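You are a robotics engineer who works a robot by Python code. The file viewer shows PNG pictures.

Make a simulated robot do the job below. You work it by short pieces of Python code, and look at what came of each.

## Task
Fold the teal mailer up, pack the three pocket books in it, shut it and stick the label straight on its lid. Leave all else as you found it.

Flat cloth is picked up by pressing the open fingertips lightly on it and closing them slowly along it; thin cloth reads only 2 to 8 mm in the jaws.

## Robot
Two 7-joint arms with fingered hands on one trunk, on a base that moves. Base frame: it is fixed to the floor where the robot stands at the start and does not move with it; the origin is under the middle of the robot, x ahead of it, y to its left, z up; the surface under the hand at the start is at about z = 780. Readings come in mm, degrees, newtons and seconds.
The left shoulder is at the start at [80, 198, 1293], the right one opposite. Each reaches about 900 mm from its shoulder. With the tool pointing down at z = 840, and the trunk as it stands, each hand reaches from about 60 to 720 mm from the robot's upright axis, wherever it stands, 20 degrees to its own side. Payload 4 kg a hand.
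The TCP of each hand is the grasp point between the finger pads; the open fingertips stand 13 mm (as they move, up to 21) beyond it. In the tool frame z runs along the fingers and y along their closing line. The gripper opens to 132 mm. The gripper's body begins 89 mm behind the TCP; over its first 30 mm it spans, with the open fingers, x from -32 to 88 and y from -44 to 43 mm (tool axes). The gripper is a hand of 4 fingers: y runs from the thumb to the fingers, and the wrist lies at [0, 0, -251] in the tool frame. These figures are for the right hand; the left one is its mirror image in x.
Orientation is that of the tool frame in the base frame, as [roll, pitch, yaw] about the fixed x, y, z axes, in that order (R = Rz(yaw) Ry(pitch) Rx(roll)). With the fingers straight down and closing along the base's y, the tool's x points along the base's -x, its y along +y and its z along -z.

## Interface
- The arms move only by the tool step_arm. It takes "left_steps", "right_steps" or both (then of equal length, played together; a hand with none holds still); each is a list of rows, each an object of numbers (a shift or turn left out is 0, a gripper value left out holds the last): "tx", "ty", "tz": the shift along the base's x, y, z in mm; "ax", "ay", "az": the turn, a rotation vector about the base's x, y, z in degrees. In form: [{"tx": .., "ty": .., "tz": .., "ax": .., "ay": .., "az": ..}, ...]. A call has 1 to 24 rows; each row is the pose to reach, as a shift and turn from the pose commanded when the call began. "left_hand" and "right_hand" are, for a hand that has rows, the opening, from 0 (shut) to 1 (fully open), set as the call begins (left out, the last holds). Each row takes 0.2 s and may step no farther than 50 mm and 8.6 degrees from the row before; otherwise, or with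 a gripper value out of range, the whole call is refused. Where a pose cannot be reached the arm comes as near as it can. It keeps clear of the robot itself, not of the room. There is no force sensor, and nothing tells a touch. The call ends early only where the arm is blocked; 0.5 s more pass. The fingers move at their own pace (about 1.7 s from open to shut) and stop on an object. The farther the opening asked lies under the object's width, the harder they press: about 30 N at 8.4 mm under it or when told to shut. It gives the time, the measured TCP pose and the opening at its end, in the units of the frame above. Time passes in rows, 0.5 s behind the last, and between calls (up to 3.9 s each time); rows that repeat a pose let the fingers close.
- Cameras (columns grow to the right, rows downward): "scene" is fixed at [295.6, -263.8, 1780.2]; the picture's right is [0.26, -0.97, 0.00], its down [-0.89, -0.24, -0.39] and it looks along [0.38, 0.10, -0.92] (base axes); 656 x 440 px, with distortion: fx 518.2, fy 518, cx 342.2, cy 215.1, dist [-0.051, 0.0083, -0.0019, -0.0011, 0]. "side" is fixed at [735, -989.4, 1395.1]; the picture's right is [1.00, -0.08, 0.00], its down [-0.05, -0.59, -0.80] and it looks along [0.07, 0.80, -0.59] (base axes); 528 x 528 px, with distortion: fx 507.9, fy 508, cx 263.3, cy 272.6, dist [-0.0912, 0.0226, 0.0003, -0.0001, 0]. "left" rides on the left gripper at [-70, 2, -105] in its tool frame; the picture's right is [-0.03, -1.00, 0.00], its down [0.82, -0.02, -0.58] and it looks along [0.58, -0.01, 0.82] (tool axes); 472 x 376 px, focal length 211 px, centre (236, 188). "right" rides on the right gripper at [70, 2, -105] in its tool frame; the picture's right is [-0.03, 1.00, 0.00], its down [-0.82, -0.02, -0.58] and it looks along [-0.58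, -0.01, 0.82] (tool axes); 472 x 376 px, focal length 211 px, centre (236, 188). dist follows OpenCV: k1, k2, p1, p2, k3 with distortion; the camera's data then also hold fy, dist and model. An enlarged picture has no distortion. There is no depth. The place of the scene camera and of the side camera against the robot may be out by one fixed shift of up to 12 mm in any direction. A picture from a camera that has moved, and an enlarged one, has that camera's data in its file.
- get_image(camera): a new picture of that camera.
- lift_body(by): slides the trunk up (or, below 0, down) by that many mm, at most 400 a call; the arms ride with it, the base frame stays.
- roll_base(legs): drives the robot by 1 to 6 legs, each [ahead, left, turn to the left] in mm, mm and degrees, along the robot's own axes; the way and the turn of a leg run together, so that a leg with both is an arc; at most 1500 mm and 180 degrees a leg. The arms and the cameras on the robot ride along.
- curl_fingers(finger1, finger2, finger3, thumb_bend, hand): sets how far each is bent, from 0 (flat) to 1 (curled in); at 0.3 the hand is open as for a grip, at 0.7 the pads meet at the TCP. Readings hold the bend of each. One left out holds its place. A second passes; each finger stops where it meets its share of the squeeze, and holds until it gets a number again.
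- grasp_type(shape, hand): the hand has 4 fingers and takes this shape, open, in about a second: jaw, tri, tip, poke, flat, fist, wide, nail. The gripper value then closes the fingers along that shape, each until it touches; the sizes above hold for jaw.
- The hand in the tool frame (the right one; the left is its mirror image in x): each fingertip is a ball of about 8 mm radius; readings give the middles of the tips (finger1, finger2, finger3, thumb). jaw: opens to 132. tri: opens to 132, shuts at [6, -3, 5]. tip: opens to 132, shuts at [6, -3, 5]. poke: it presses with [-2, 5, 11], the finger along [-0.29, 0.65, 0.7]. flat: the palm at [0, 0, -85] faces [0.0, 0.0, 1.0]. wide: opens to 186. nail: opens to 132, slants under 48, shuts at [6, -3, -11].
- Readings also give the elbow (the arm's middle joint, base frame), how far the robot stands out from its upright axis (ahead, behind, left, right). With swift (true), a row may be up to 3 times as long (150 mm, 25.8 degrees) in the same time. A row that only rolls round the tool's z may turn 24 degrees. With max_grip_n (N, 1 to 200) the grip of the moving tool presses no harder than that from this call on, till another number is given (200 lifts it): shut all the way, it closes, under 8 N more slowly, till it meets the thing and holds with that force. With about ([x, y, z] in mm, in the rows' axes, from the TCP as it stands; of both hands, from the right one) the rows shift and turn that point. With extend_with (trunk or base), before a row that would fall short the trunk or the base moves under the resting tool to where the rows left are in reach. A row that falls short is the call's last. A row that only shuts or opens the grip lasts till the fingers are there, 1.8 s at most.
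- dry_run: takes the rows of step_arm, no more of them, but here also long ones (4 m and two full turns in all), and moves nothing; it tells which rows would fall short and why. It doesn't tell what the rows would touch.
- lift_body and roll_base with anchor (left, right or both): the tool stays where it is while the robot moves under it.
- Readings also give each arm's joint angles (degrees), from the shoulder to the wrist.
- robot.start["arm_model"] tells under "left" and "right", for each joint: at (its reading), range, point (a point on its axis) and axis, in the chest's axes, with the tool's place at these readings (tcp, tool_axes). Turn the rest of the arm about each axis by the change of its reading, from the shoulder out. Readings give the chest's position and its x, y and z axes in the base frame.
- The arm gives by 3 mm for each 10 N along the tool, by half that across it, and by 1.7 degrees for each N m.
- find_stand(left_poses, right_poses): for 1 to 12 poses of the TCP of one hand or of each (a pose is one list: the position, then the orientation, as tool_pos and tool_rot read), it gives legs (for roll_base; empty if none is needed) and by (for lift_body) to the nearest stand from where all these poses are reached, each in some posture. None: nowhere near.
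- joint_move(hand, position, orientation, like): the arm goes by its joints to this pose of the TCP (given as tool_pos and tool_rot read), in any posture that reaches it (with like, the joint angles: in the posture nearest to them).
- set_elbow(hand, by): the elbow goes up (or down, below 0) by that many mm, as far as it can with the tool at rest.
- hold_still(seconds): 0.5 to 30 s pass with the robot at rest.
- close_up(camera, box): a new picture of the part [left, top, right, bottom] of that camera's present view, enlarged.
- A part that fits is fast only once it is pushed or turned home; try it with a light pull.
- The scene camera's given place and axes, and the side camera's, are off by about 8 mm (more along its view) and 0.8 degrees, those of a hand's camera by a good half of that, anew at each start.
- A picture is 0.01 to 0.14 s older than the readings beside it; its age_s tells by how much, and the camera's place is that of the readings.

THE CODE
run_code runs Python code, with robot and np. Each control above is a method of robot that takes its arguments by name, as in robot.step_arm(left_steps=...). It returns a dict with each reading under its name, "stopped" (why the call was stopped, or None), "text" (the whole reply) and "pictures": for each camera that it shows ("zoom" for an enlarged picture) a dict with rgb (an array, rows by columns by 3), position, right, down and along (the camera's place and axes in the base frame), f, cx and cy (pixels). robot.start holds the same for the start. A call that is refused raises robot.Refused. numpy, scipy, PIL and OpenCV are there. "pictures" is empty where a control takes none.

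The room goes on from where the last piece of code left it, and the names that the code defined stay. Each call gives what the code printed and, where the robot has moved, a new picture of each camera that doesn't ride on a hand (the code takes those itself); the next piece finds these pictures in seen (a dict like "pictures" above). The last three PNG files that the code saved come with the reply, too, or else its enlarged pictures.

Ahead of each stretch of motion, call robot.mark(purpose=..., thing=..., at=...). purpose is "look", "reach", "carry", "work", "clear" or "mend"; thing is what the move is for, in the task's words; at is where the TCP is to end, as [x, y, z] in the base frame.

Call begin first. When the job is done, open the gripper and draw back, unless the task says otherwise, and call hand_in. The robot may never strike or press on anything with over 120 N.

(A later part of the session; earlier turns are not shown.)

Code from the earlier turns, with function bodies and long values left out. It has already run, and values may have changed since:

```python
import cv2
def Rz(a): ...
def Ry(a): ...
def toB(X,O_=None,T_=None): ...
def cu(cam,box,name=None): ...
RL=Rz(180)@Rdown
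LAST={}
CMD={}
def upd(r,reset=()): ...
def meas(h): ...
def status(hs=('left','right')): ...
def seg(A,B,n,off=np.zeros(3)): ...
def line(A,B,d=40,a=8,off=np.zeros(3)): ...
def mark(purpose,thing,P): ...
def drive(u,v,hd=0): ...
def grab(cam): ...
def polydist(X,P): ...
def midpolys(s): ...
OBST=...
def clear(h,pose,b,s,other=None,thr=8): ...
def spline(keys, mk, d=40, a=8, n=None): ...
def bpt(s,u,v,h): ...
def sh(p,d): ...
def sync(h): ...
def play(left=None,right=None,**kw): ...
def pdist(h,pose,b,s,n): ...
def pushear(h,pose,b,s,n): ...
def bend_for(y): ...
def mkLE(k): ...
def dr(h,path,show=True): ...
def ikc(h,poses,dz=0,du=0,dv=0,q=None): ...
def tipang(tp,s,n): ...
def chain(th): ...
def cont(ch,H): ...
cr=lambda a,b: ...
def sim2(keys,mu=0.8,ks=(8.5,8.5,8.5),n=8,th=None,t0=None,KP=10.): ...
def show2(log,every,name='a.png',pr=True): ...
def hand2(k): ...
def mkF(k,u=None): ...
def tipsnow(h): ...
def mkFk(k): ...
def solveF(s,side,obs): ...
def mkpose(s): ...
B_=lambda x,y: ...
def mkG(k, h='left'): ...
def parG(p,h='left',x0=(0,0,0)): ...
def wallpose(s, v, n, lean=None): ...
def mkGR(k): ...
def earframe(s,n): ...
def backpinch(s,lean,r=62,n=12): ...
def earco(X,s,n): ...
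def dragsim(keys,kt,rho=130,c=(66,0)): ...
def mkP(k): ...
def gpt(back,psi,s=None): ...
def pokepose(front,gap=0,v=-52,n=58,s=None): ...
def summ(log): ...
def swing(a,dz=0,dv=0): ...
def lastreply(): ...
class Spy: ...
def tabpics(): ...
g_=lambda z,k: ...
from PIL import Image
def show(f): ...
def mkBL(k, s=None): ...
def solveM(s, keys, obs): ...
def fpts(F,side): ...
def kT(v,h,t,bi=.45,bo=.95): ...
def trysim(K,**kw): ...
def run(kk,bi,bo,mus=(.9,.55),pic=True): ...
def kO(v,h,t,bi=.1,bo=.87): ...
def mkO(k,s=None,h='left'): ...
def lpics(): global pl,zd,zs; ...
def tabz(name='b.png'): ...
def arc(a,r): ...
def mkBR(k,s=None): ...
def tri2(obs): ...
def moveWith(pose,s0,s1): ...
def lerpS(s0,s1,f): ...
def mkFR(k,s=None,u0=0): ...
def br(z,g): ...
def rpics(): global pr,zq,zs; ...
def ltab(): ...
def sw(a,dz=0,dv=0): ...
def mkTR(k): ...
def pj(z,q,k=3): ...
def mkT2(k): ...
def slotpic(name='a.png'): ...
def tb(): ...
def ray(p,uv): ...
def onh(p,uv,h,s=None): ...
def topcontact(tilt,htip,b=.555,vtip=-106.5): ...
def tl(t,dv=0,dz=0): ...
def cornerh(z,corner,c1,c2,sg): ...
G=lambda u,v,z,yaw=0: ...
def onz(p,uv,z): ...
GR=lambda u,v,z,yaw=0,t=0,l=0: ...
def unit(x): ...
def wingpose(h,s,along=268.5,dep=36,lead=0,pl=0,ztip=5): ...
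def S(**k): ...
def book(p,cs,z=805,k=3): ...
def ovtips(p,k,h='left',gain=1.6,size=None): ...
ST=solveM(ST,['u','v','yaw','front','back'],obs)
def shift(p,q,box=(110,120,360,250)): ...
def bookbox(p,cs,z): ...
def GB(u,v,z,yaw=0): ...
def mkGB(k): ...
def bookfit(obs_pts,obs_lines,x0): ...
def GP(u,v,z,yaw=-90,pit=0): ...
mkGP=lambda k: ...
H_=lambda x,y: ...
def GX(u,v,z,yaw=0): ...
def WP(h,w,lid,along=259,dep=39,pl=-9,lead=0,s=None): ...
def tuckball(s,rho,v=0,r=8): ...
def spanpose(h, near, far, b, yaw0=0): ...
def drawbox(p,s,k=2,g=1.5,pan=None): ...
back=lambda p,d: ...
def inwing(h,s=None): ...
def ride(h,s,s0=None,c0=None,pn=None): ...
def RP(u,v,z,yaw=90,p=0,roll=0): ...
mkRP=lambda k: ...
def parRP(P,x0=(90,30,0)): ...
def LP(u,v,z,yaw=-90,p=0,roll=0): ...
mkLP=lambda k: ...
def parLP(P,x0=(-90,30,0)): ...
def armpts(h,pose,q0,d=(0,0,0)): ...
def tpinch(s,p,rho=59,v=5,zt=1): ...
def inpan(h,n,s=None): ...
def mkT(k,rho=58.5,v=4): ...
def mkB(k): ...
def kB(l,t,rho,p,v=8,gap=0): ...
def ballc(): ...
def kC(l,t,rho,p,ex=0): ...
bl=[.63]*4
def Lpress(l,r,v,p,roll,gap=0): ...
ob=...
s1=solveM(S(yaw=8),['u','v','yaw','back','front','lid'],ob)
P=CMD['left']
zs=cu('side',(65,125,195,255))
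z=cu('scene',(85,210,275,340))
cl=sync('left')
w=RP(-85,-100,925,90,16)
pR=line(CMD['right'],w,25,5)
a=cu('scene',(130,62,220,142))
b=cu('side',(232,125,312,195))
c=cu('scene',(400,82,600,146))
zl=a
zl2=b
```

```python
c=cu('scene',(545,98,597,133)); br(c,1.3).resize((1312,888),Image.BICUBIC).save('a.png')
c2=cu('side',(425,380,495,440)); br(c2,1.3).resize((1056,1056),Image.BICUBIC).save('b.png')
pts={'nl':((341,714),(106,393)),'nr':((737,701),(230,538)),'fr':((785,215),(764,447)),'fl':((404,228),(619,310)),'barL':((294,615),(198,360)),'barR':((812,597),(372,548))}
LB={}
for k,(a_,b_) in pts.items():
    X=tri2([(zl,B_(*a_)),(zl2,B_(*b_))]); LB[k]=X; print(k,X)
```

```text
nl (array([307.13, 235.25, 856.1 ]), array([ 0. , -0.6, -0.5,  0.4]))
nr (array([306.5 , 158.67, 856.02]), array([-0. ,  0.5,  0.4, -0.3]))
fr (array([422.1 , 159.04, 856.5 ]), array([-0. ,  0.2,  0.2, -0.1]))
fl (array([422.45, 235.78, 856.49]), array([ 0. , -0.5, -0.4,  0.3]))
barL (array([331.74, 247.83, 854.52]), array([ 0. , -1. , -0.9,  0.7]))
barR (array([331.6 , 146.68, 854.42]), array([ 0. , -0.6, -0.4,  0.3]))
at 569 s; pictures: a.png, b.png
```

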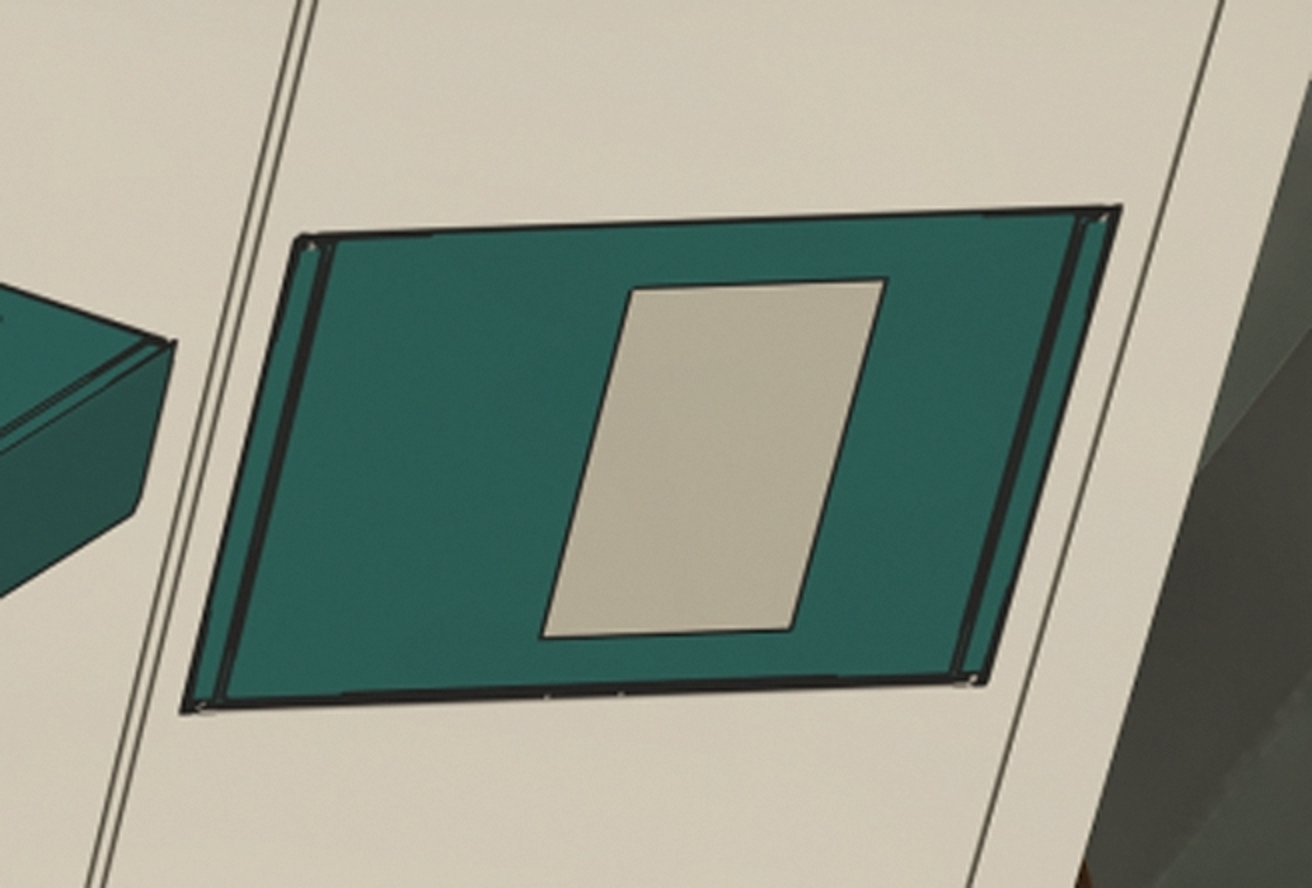

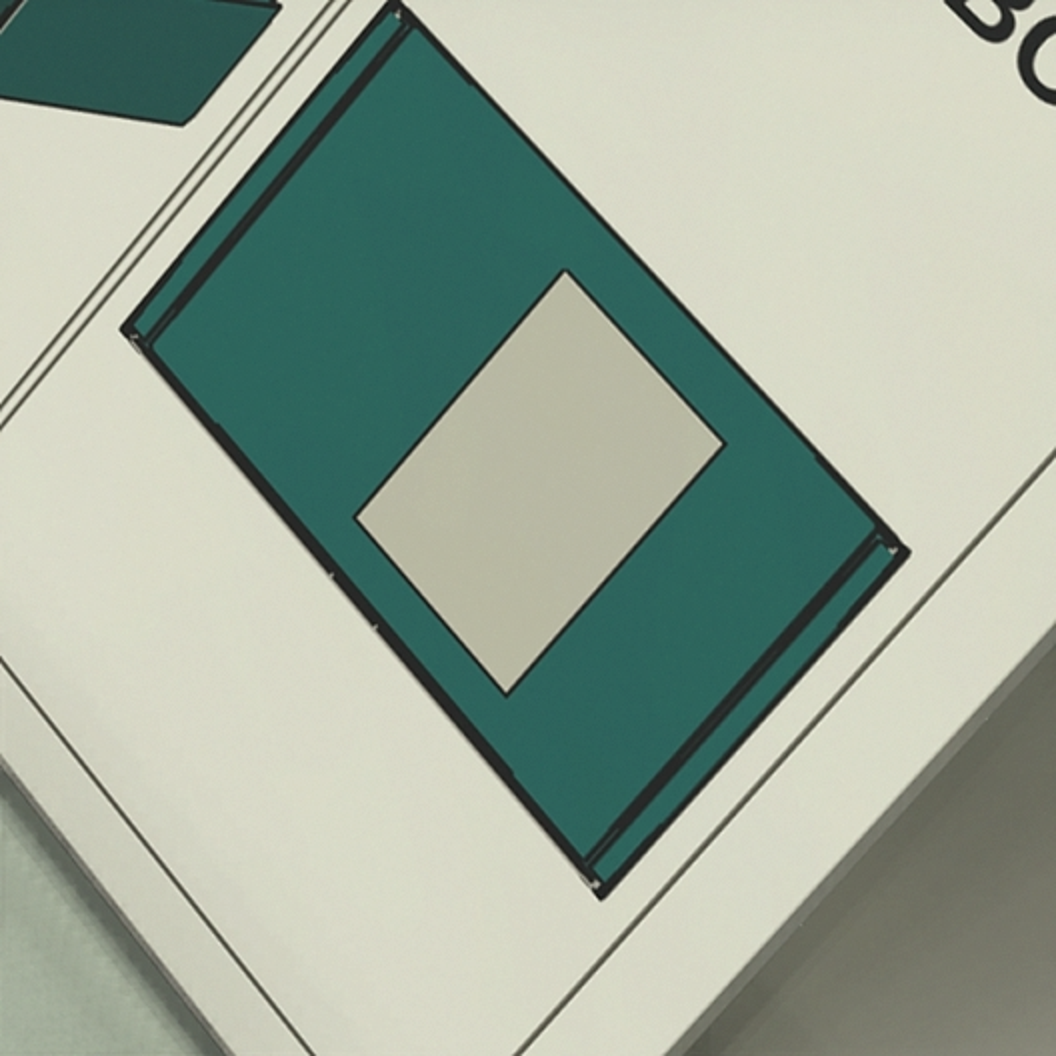

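```python
dst=np.float32([(79,123.5),(79,-123.5),(-79,-123.5),(-79,123.5)])
for src,lab in(([(299,236),(1120,206),(986,684),(181,713)],[(632,289),(887,279),(792,630),(541,638)]),([(395,2),(909,551),(602,897),(121,329)],[(565,270),(725,444),(506,695),(356,517)])):
    H=cv2.getPerspectiveTransform(np.float32(src),dst); L_=cv2.perspectiveTransform(np.float32([lab]),H)[0]; print(L_.round(1).tolist(),L_.mean(0).round(1))
LB={k:v[0] for k,v in LB.items()}
c0=toB(LAST['chest position'])
for du in(0,30,60):
    print('du',du)
    ikc('left',[LP(317,197,856,-90,p,0) for p in(45,60,75,85)]+[LP(-72,112,880,-82.5,p,0) for p in (50,60,70,80)],du=du,q=np.array([-10,30,20,60,150,60,0.]))
```

```text
[[57.599998474121094, 18.100000381469727], [57.79999923706055, -58.79999923706055], [-58.29999923706055, -58.900001525878906], [-57.900001525878906, 18.0]] [ -0.2 -20.4]
[[58.0, 18.100000381469727], [57.79999923706055, -58.70000076293945], [-58.5, -58.70000076293945], [-57.70000076293945, 17.399999618530273]] [ -0.1 -20.5]
du 0
  [317. 197. 856.] [-12.  70. -12.  19. 156.  35.  13.] 32.7 3.6 elbow [-183.  272. 1139.]
  [317. 197. 856.] [-13.  66. -12.  19. 135.  19.  41.] 21.3 1.2 elbow [-193.  270. 1115.]
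  [317. 197. 856.] [-13.  61. -12.  19.  61.  15. 116.] 25.3 2.0 elbow [-206.  271. 1090.]
  [317. 197. 856.] [-13.  58. -12.  19.  31.  23. 141.] 35.6 4.2 elbow [-214.  273. 1076.]
  [-72. 112. 880.] [-55.  79. -26.   2.  91.  91.  80.] 122.3 32.9 elbow [-311.   77. 1152.]
  [-72. 112. 880.] [-59.  70. -26.   2.  69.  95. 101.] 116.6 31.5 elbow [-340.   83. 1102.]
  [-72. 112. 880.] [-59.  63. -26.   2.  51. 101. 114.] 104.7 28.5 elbow [-353.  100. 1065.]
  [-72. 112. 880.] [-58.  58. -26.   2.  36. 108. 121.] 89.7 24.6 elbow [-356.  119. 1042.]
du 30
  [317. 197. 856.] [-13.  70. -12.  19. 154.  38.  14.] 9.6 1.2 elbow [-154.  267. 1139.]
  [317. 197. 856.] [-14.  55.  -1.  23. 138.  25.  35.] 0.0 0.0 elbow [-181.  268. 1086.]
  [317. 197. 856.] [-15.  59. -12.  19.  55.  19. 121.] 2.6 0.3 elbow [-183.  266. 1081.]
  [317. 197. 856.] [-14.  56. -12.  19.  28.  28. 142.] 15.4 2.1 elbow [-192.  269. 1066.]
  [-72. 112. 880.] [-59.  77. -26.   2.  88.  96.  82.] 128.0 34.8 elbow [-302.   68. 1141.]
  [-72. 112. 880.] [-63.  68. -26.   2.  68. 101. 101.] 121.1 33.1 elbow [-331.   77. 1093.]
  [-72. 112. 880.] [-63.  61. -26.   2.  51. 107. 113.] 108.9 29.8 elbow [-343.   95. 1058.]
  [-72. 112. 880.] [-62.  57. -26.   2.  37. 113. 119.] 93.9 25.7 elbow [-345.  113. 1036.]
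du 60
  [317. 197. 856.] [-14.  52.   1.  36. 152.  53.   6.] 0.0 0.0 elbow [-156.  271. 1078.]
  [317. 197. 856.] [-15.  34.  23.  26. 142.  31.  27.] 0.0 0.0 elbow [-189.  274. 1055.]
  [317. 197. 856.] [-15.  35.   8.  35.  98.  18.  76.] 0.0 0.0 elbow [-206.  276. 1020.]
  [317. 197. 856.] [-16.  46.  -6.  27.  35.  28. 135.] 0.0 0.0 elbow [-189.  270. 1032.]
  [-72. 112. 880.] [-53. -20.  27. 110. 111. 100.  23.] 0.0 0.0 elbow [-437.  343.  935.]
  [-72. 112. 880.] [-57. -22.  21. 111. 104.  89.  36.] 0.0 0.0 elbow [-450.  364.  931.]
  [-72. 112. 880.] [-61. -21.  14. 111.  95.  82.  50.] 0.0 0.0 elbow [-456.  379.  928.]
  [-72. 112. 880.] [-63. -20.   9. 107.  83.  77.  64.] 0.0 0.0 elbow [-458.  386.  925.]
at 569 s; pictures: none, as the robot has not moved
```

```python
P=CMD['left']; k0=parLP(P,(-87,0,0)); up=LP(k0[0]+12,k0[1]+10,k0[2]+45,-88,8,0)
mark('clear','lid of the mailer',up[0])
play(left=[sh(P,(0,0,8)),seg(P,up,2)[0],up])
x,y,h0=LAST['robot x, y, heading']; base=toB([x,y,0]); c0=toB(LAST['chest position'])
tg=np.array([-522,95.])-(c0-base)[:2]
mark('reach','label',meas('left')[0]+[tg[0]-base[0],tg[1]-base[1],0])
r=drive(tg[0],tg[1],0); status()
zs=cu('side',(65,125,195,255)); drawbox(zs,ST,pan=['lid','outR','front']).save('c.png')
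a=cu('side',(92,195,122,225)); br(a,1.3).resize((1056,1056),Image.BICUBIC).save('a.png')
z=cu('scene',(85,210,275,340)); br(z,1.6).resize((1312,888),Image.BICUBIC).save('b.png')
```

```text
left P [ 24.8 155.7 915.5] err [0. 0. 0.] roterr [0. 0. 0.] gap 24.1 bend [0.62, 0.63, 0.63, 0.62] 
  q [-17.5, 1.8, 60.4, 58.2, 117.0, 148.2, -41.3] 
  tips [[4.8, 172.5, 907.3], [6.3, 136.7, 907.9], [45.2, 138.4, 914.1], [44.1, 175.5, 914.0]]
right P [ -30.  -147.8  921.6] err [0. 0. 0.] roterr [0. 0. 0.] gap 29.8 bend [0.61, 0.62, 0.62, 0.61] 
  q [7.7, -27.7, 75.3, 77.0, 130.3, 138.0, -59.6] 
  tips [[-49.5, -166.4, 910.0], [-49.0, -129.9, 910.6], [-8.5, -129.4, 923.5], [-7.0, -165.7, 923.0]]
t 571.7 chest [-520.1   94.9 1255.4]
at 572 s; pictures: scene, side, c.png, a.png, b.png
```

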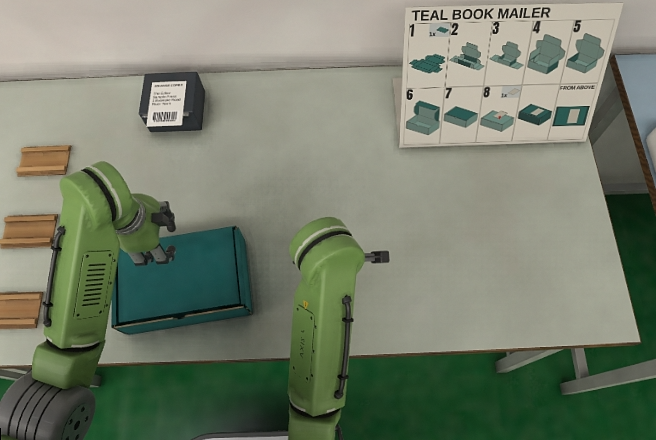

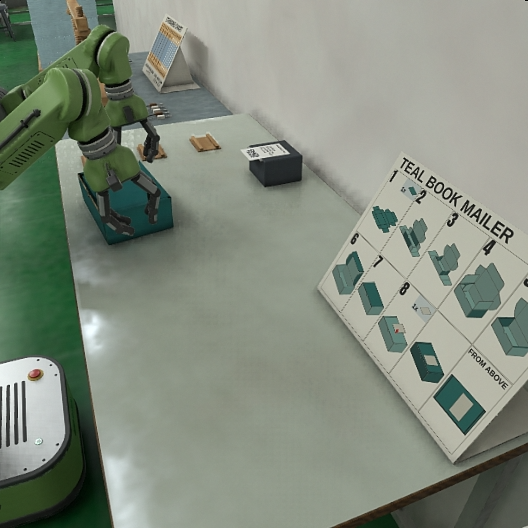

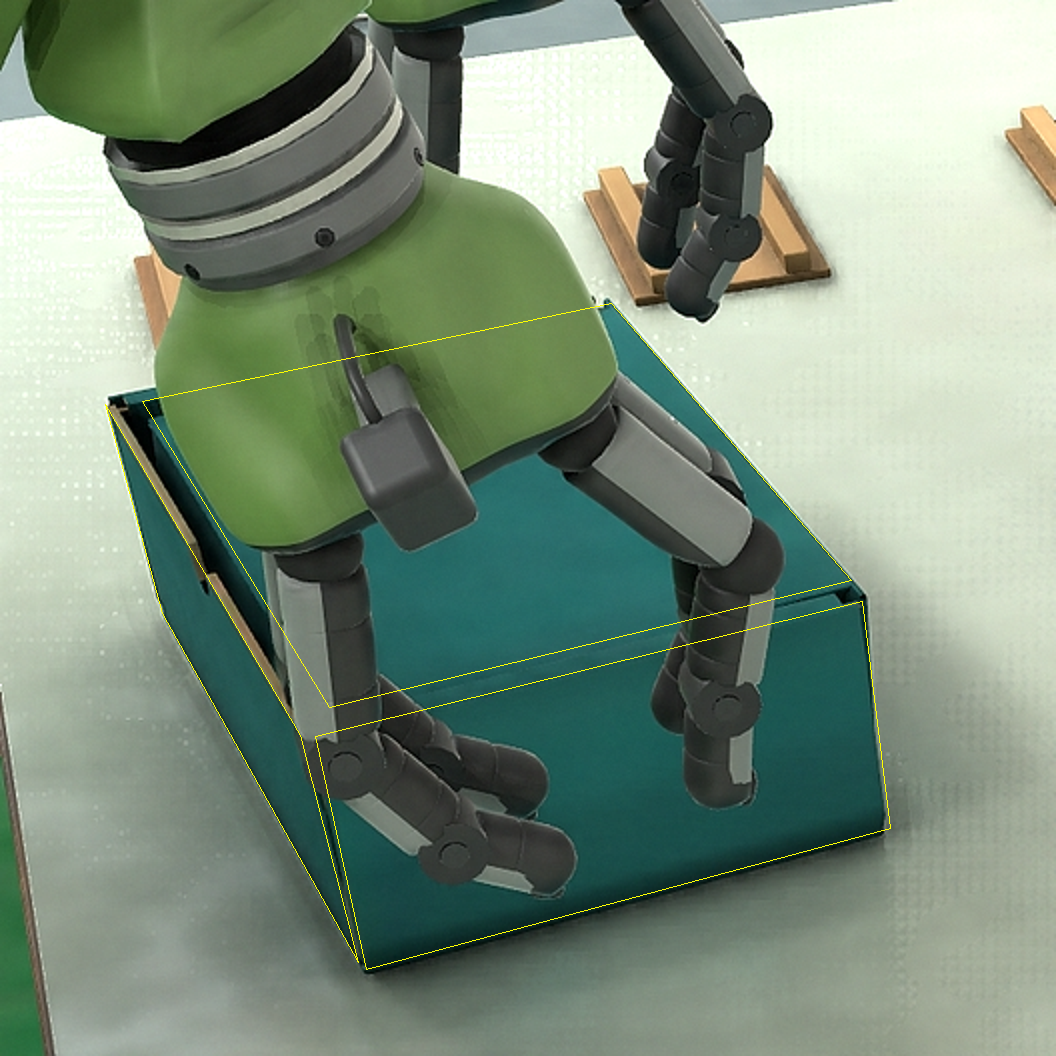

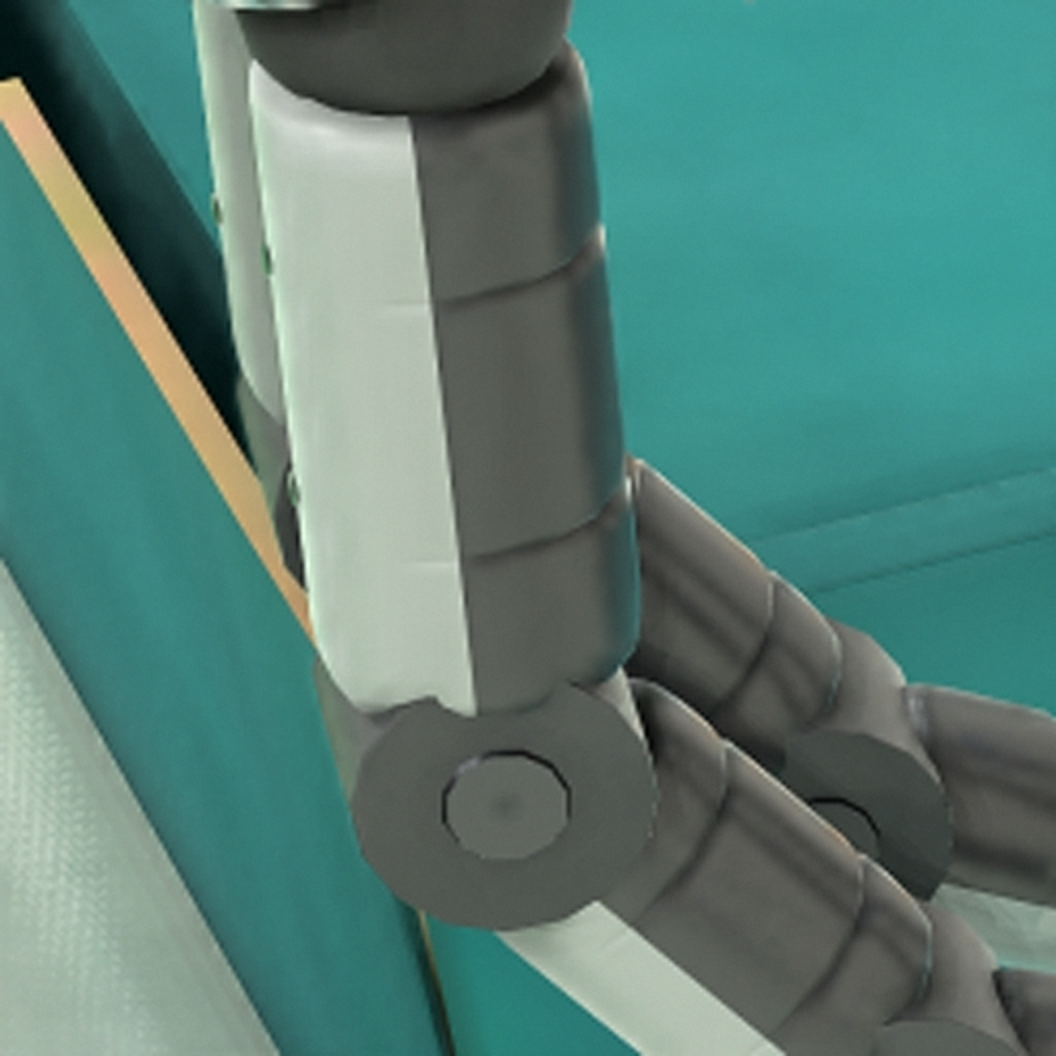

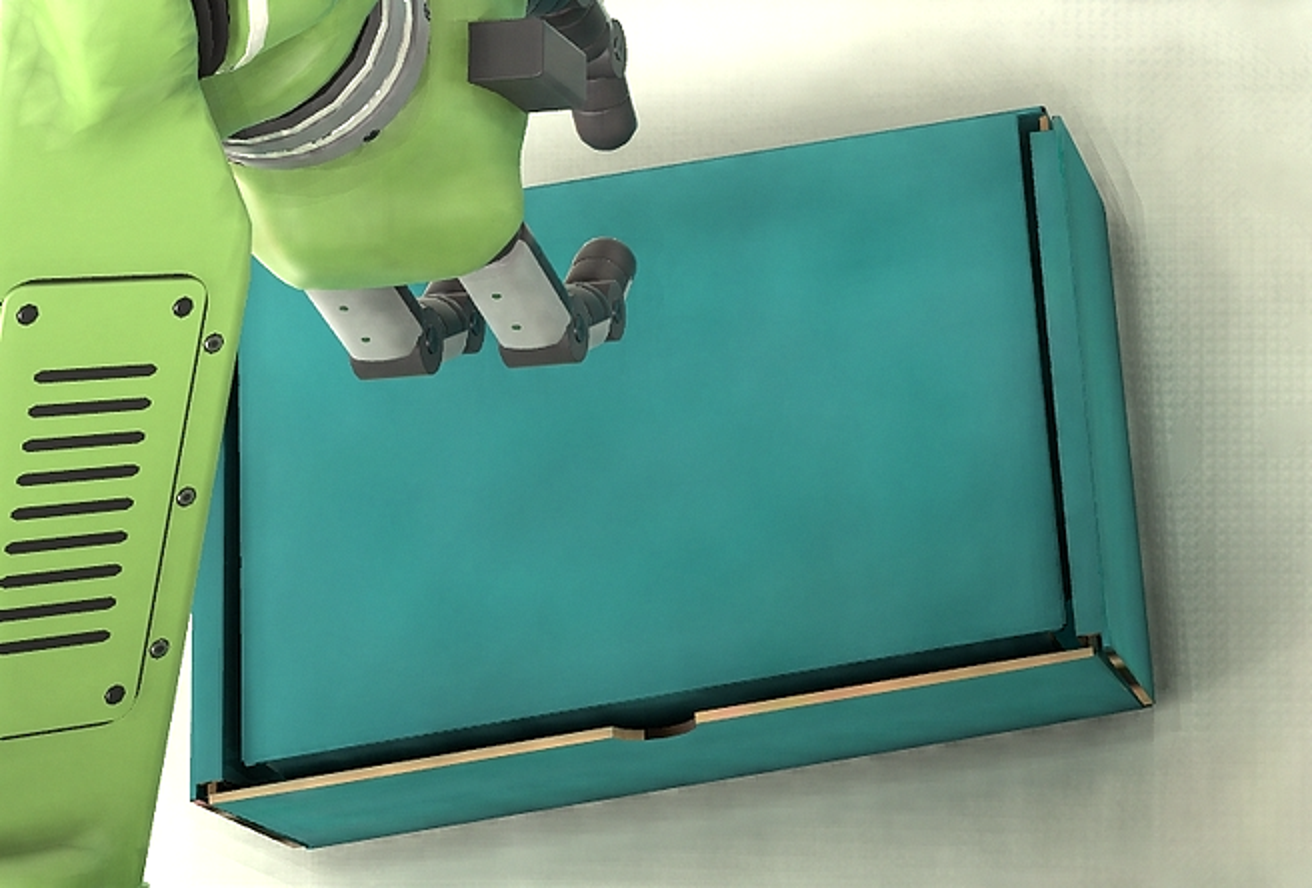

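```python
ST.update(lid=93.3); OBST['disp']=([342,138,780],[455,256,856]); OBST['bar']=([331.6,146,851],[343,248,855.5])
def Lpin(c,p,yaw=0,zt=2.0):
    R=Rz(yaw)@Ry(-p)@Rz(-90)@RL; return (np.array(c,float)-R@[0,0,zt],R)
lyaw=np.degrees(np.arctan2((LB['fl']+LB['fr']-LB['nl']-LB['nr'])[1],(LB['fl']+LB['fr']-LB['nl']-LB['nr'])[0])); print(lyaw)
gL=Lpin((318,197.0,856),66,lyaw); preL=sh(gL,(-32,0,1))
k0=parLP(CMD['left'],(-88,8,0)); k1=parLP(preL,(-90,66,0))
kL=[k0,(140,183,905,-89,35,0),(240,196,870,-89.8,60,0),k1]
pL=spline(kL,mkLP,36,7.5); qL=LAST['left_joint angles']; MP=midpolys(ST)
for P in pL+[gL,Lpin((290,197,895),68)]:
    qL,e,A=armpts('left',P,qL); print(P[0].round(0),qL.round(0),round(e),round(polydist(A,MP['lid']).min()),clear('left',P,bl,ST,thr=14))
print(clear('left',gL,[.7]*4,ST,thr=14))
lay=Lpin(bpt(ST,-46,-20.4,112),71,ST['yaw'])
dr('left',pL+[gL,Lpin((290,197,895),68),Lpin((100,160,935),70,4),lay,Lpin(bpt(ST,-46,-20.4,100),50,ST['yaw'])])
```

```text
0.222801808567013
[ 55. 164. 915.] [-16.  -2.  69.  50. 130. 128. -29.] 0 226 []
[ 84. 171. 912.] [-15.   3.  52.  65. 131. 124. -28.] 0 200 []
[113. 178. 909.] [-15.  16.  23.  87. 132. 120. -28.] 0 169 []
[142. 183. 905.] [-14.  24.   3.  97. 137. 109. -22.] 0 153 []
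[168. 188. 898.] [-13.  23.   2.  95. 143.  94. -16.] 0 143 []
[193. 192. 888.] [-13.  22.   2.  91. 147.  78.  -9.] 0 134 []
[221. 195. 877.] [-12.  21.   3.  83. 151.  61.  -2.] 0 118 []
[252. 196. 866.] [-11.  18.  15.  65. 152.  45.   7.] 0 103 []
[284. 197. 858.] [-11.  16.  44.  22. 141.  22.  31.] 0 95 []
[316. 197. 857.] [-10.  29.  29.  21. 140.  19.  34.] 0 107 [('disp', 'tip2', 13.3), ('bar', 'tip2', 9.4)]
[288. 197. 896.] [-11.  13.  51.  22. 144.  24.  26.] 0 124 []
[('disp', 'tip2', 10.9), ('bar', 'tip2', 2.0)]
24 every row is in reach
at 572 s; pictures: scene, side
```

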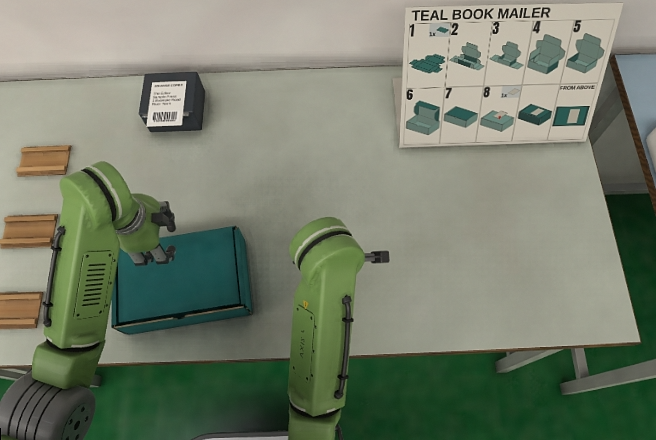

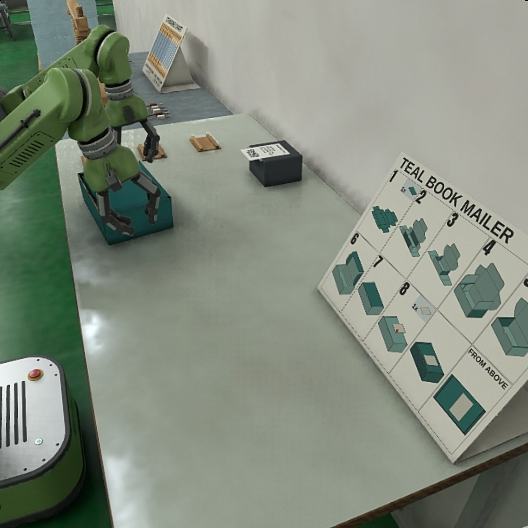

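```python
mark('reach','label',gL[0])
play(left=pL)
status(('left',))
b=cu('side',(205,115,305,205)); ovtips(b,2,'left',1.2).save('b.png')
a=cu('scene',(115,70,215,170)); ovtips(a,2,'left',1.2).save('a.png')
pl_=grab('left'); br(pl_,1.2).resize((944,752),Image.BICUBIC).save('c.png')
```

```text
left P [282.1 197.  858.5] err [-2.1  0.   0.7] roterr [-0.2 -0.2  0.1] gap 24.1 bend [0.62, 0.63, 0.63, 0.62] 
  q [-10.9, 25.2, 9.9, 56.5, 149.4, 31.9, 16.7] 
  tips [[278.9, 214.6, 837.7], [278.6, 178.8, 838.2], [293.7, 179.0, 874.6], [293.7, 216.1, 874.9]]
t 574.2 chest [-521.9   95.7 1256.5]
at 574 s; pictures: scene, side, b.png, a.png, c.png
```

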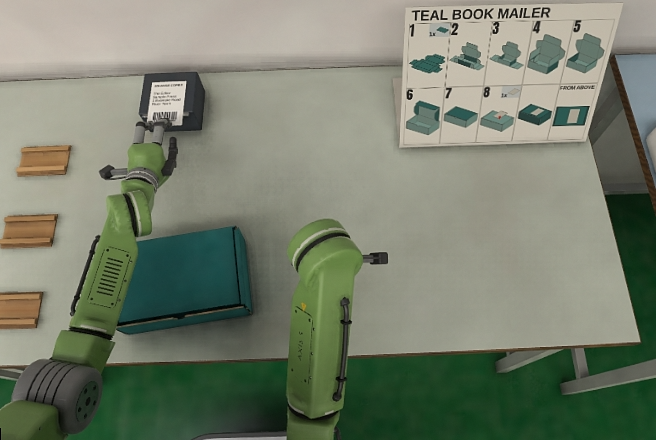

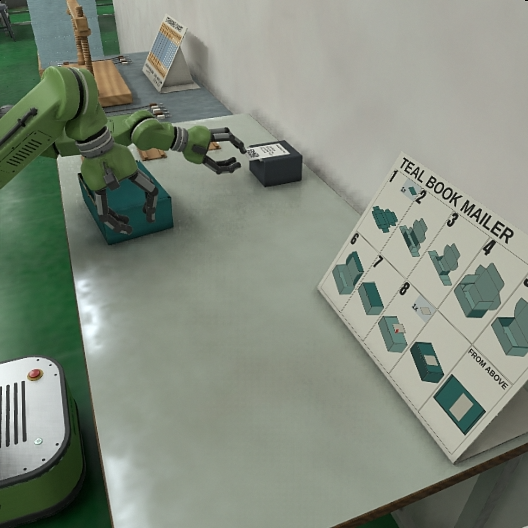

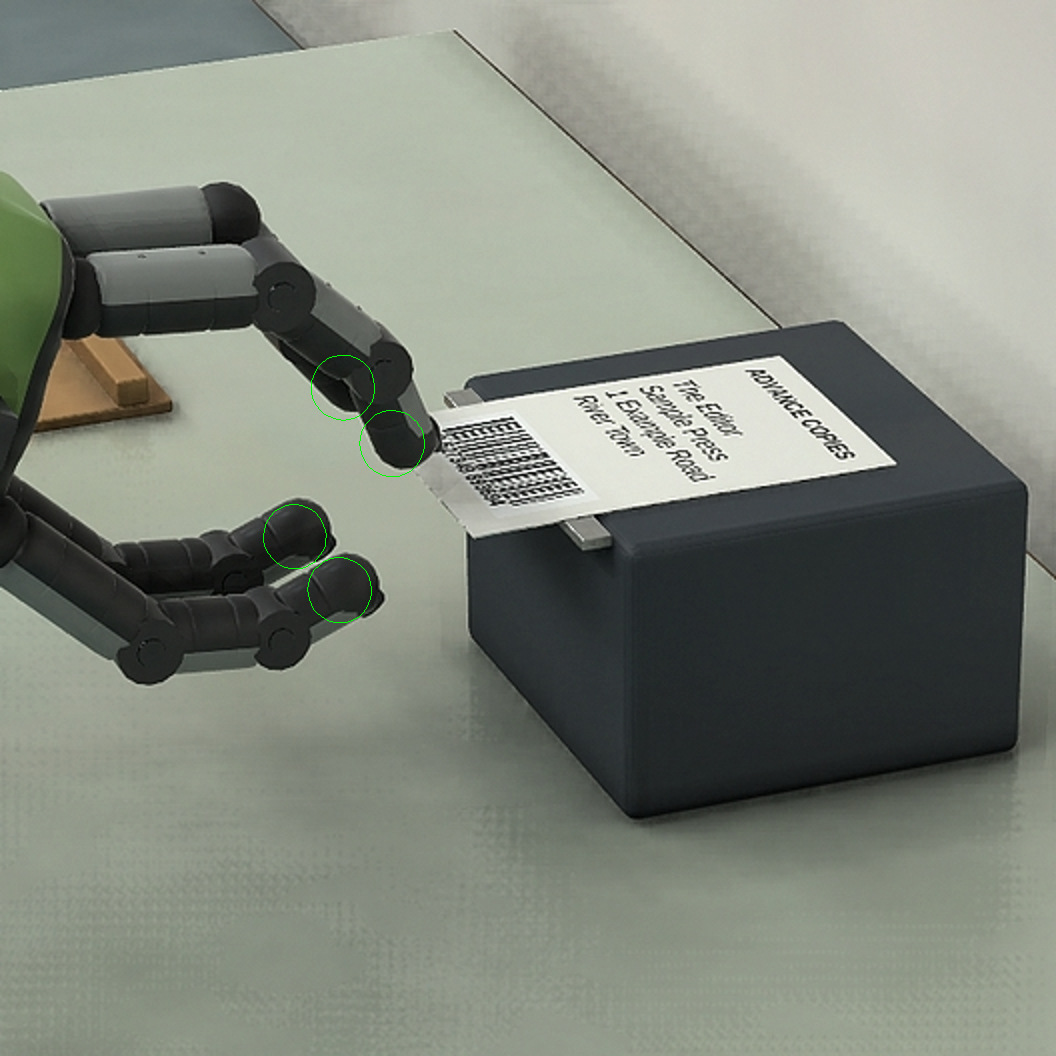

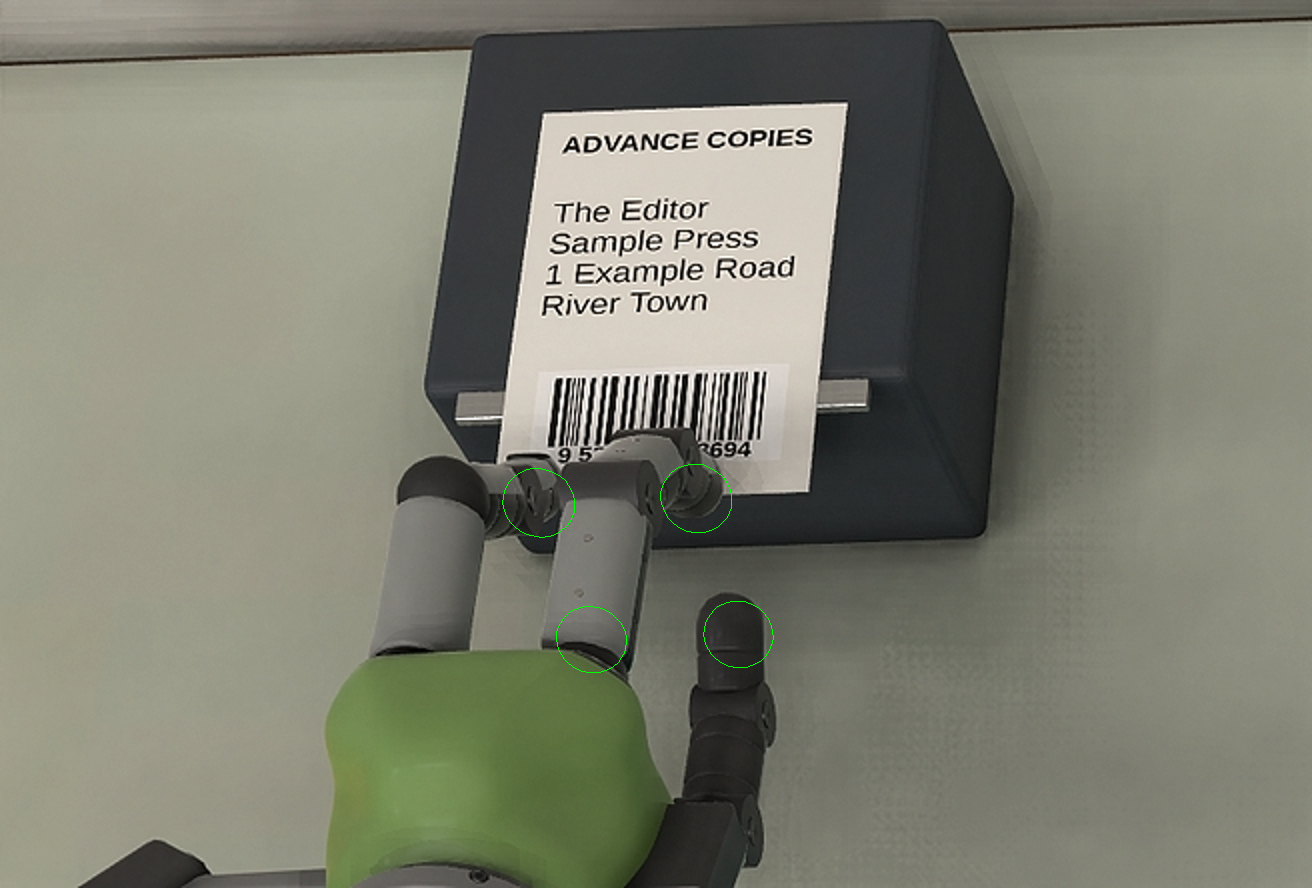

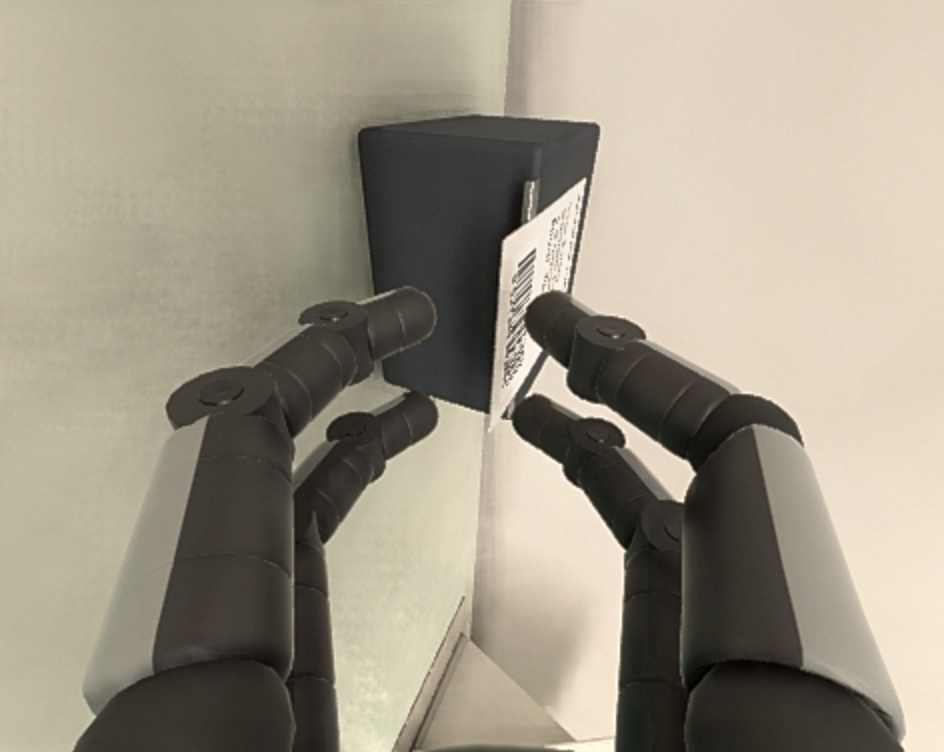

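```python
gL=Lpin((318,196.8,854.6),66,lyaw)
mark('reach','label',gL[0])
play(left=seg(CMD['left'],gL,3),max_grip_n=200)
status(('left',))
ok=np.linalg.norm(meas('left')[0]-gL[0])<4.5
if ok:
    play(left=[gL],left_hand=0); status(('left',))
b=cu('side',(215,120,305,200)); ovtips(b,2,'left',1.2).save('b.png')
a=cu('scene',(120,65,215,155)); ovtips(a,2,'left',1.2).save('a.png')
pl0=grab('left'); br(pl0,1.2).resize((944,752),Image.BICUBIC).save('c.png')
```

```text
left P [312.6 197.7 854.1] err [-3.6  0.9 -1.3] roterr [-0.2 -0.2  0.2] gap 24.1 bend [0.62, 0.63, 0.63, 0.62] 
  q [-10.2, 35.3, 4.6, 46.1, 147.3, 25.7, 22.4] 
  tips [[309.3, 215.3, 833.3], [309.1, 179.5, 833.8], [324.2, 179.8, 870.2], [324.2, 216.9, 870.5]]
t 575.3 chest [-521.4   95.8 1256.3]
left P [315.8 198.5 857.4] err [-0.3  1.7  2. ] roterr [-0.1 -0.7  0.1] gap 2.8 bend [0.72, 0.72, 0.7, 0.69] 
  q [-10.2, 35.5, 4.7, 46.1, 147.2, 25.5, 22.5] 
  tips [[317.6, 215.8, 853.4], [318.1, 180.4, 853.8], [322.6, 180.6, 863.1], [322.1, 217.7, 862.6]]
t 576.6 chest [-521.5   95.8 1256.3]
at 577 s; pictures: scene, side, b.png, a.png, c.png
```

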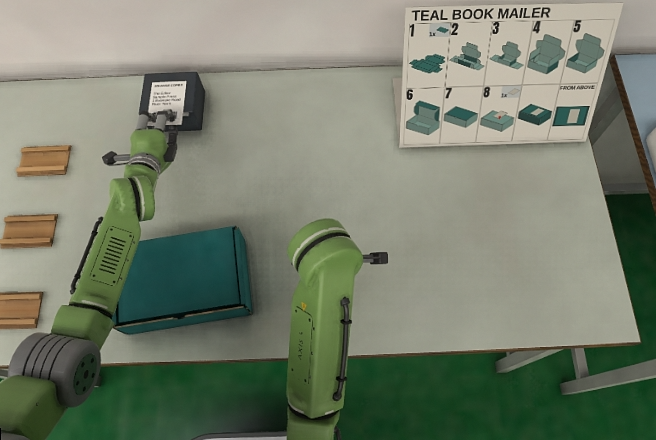

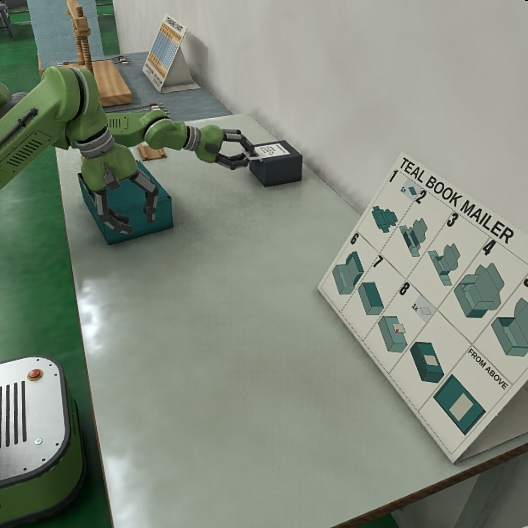

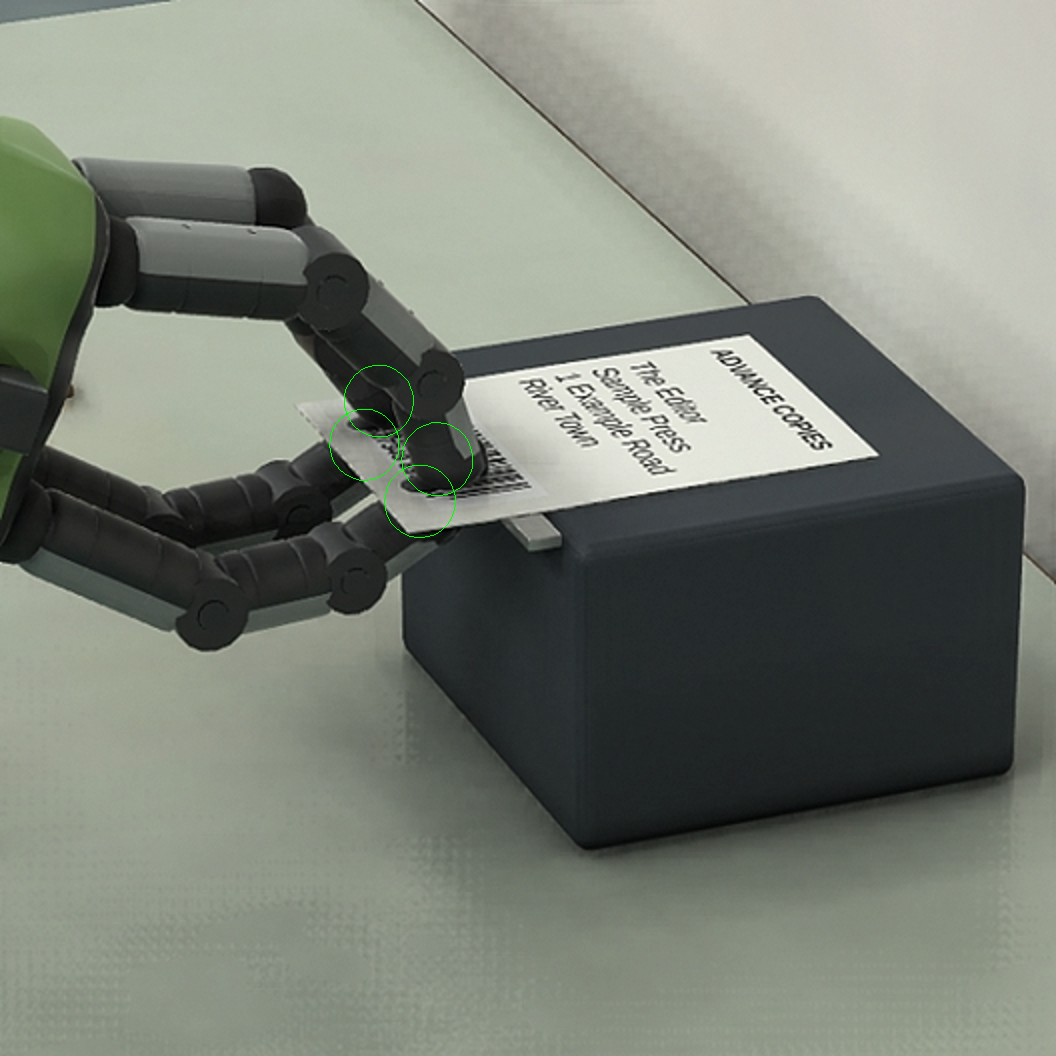

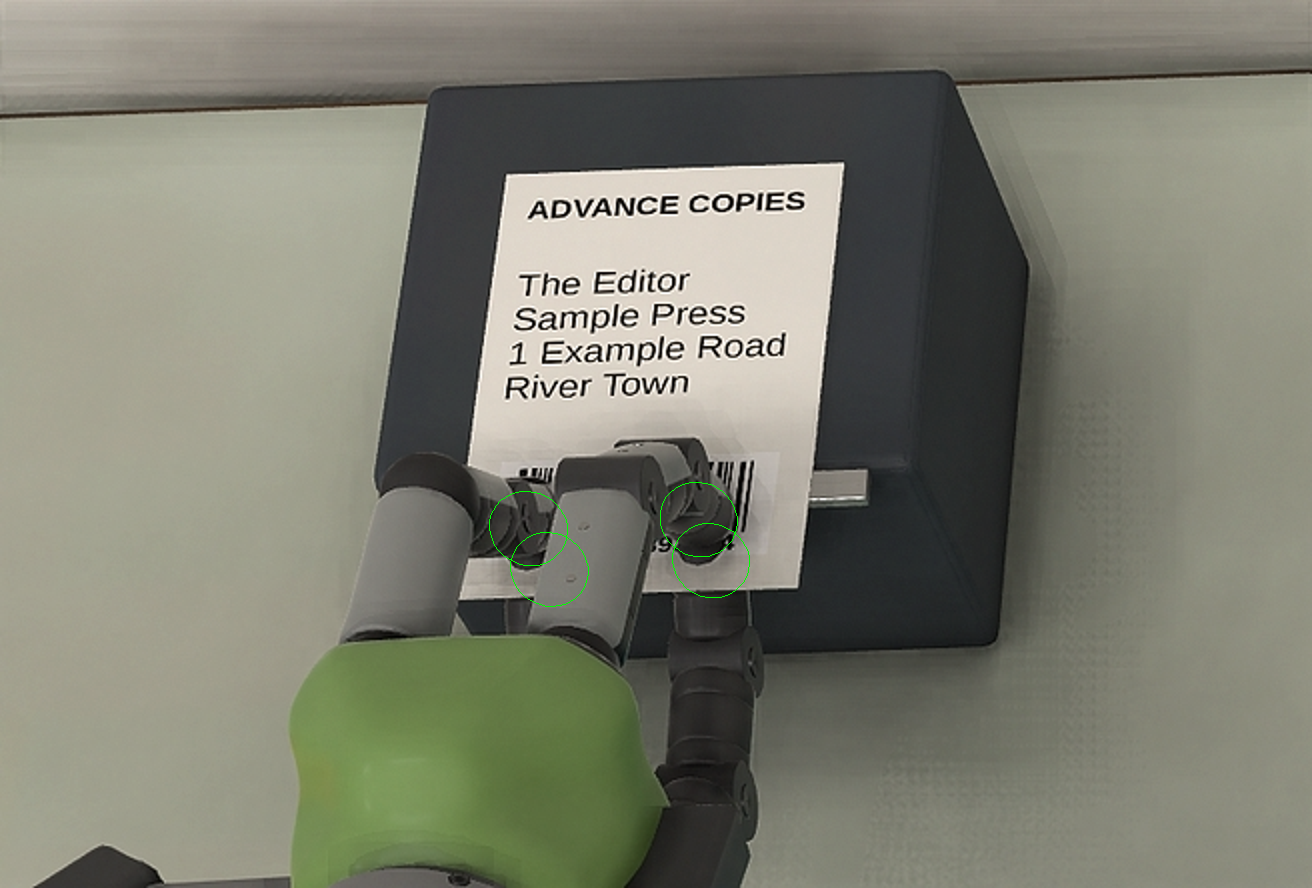

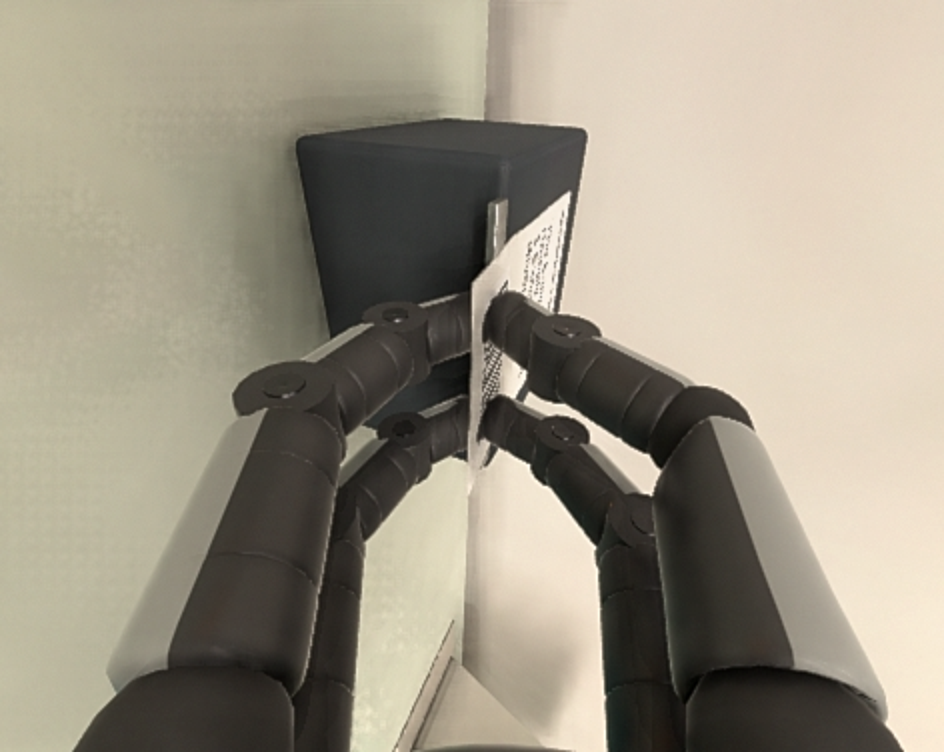

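```python
mark('carry','label',gL[0]+[6,0,45])
play(left=[sh(gL,d) for d in((1,0,8),(2,0,19),(4,0,32),(5,0,46))])
status(('left',))
b=cu('side',(215,105,310,200)); br(b,1.2).resize((1056,1056),Image.BICUBIC).save('b.png')
a=cu('scene',(115,55,215,150)); br(a,1.2).resize((1312,888),Image.BICUBIC).save('a.png')
pl1=grab('left'); br(pl1,1.2).resize((944,752),Image.BICUBIC).save('c.png')
```

```text
left P [317.4 196.4 898.7] err [-3.8 -0.4 -2.7] roterr [-0.1 -0.2 -0. ] gap 3.7 bend [0.73, 0.73, 0.71, 0.69] 
  q [-10.2, 32.6, 10.8, 50.6, 151.4, 34.3, 12.9] 
  tips [[319.2, 213.7, 894.7], [318.3, 177.9, 894.5], [323.5, 178.1, 903.8], [322.4, 215.8, 904.2]]
t 577.9 chest [-521.3   95.8 1256.2]
at 578 s; pictures: scene, side, b.png, a.png, c.png
```

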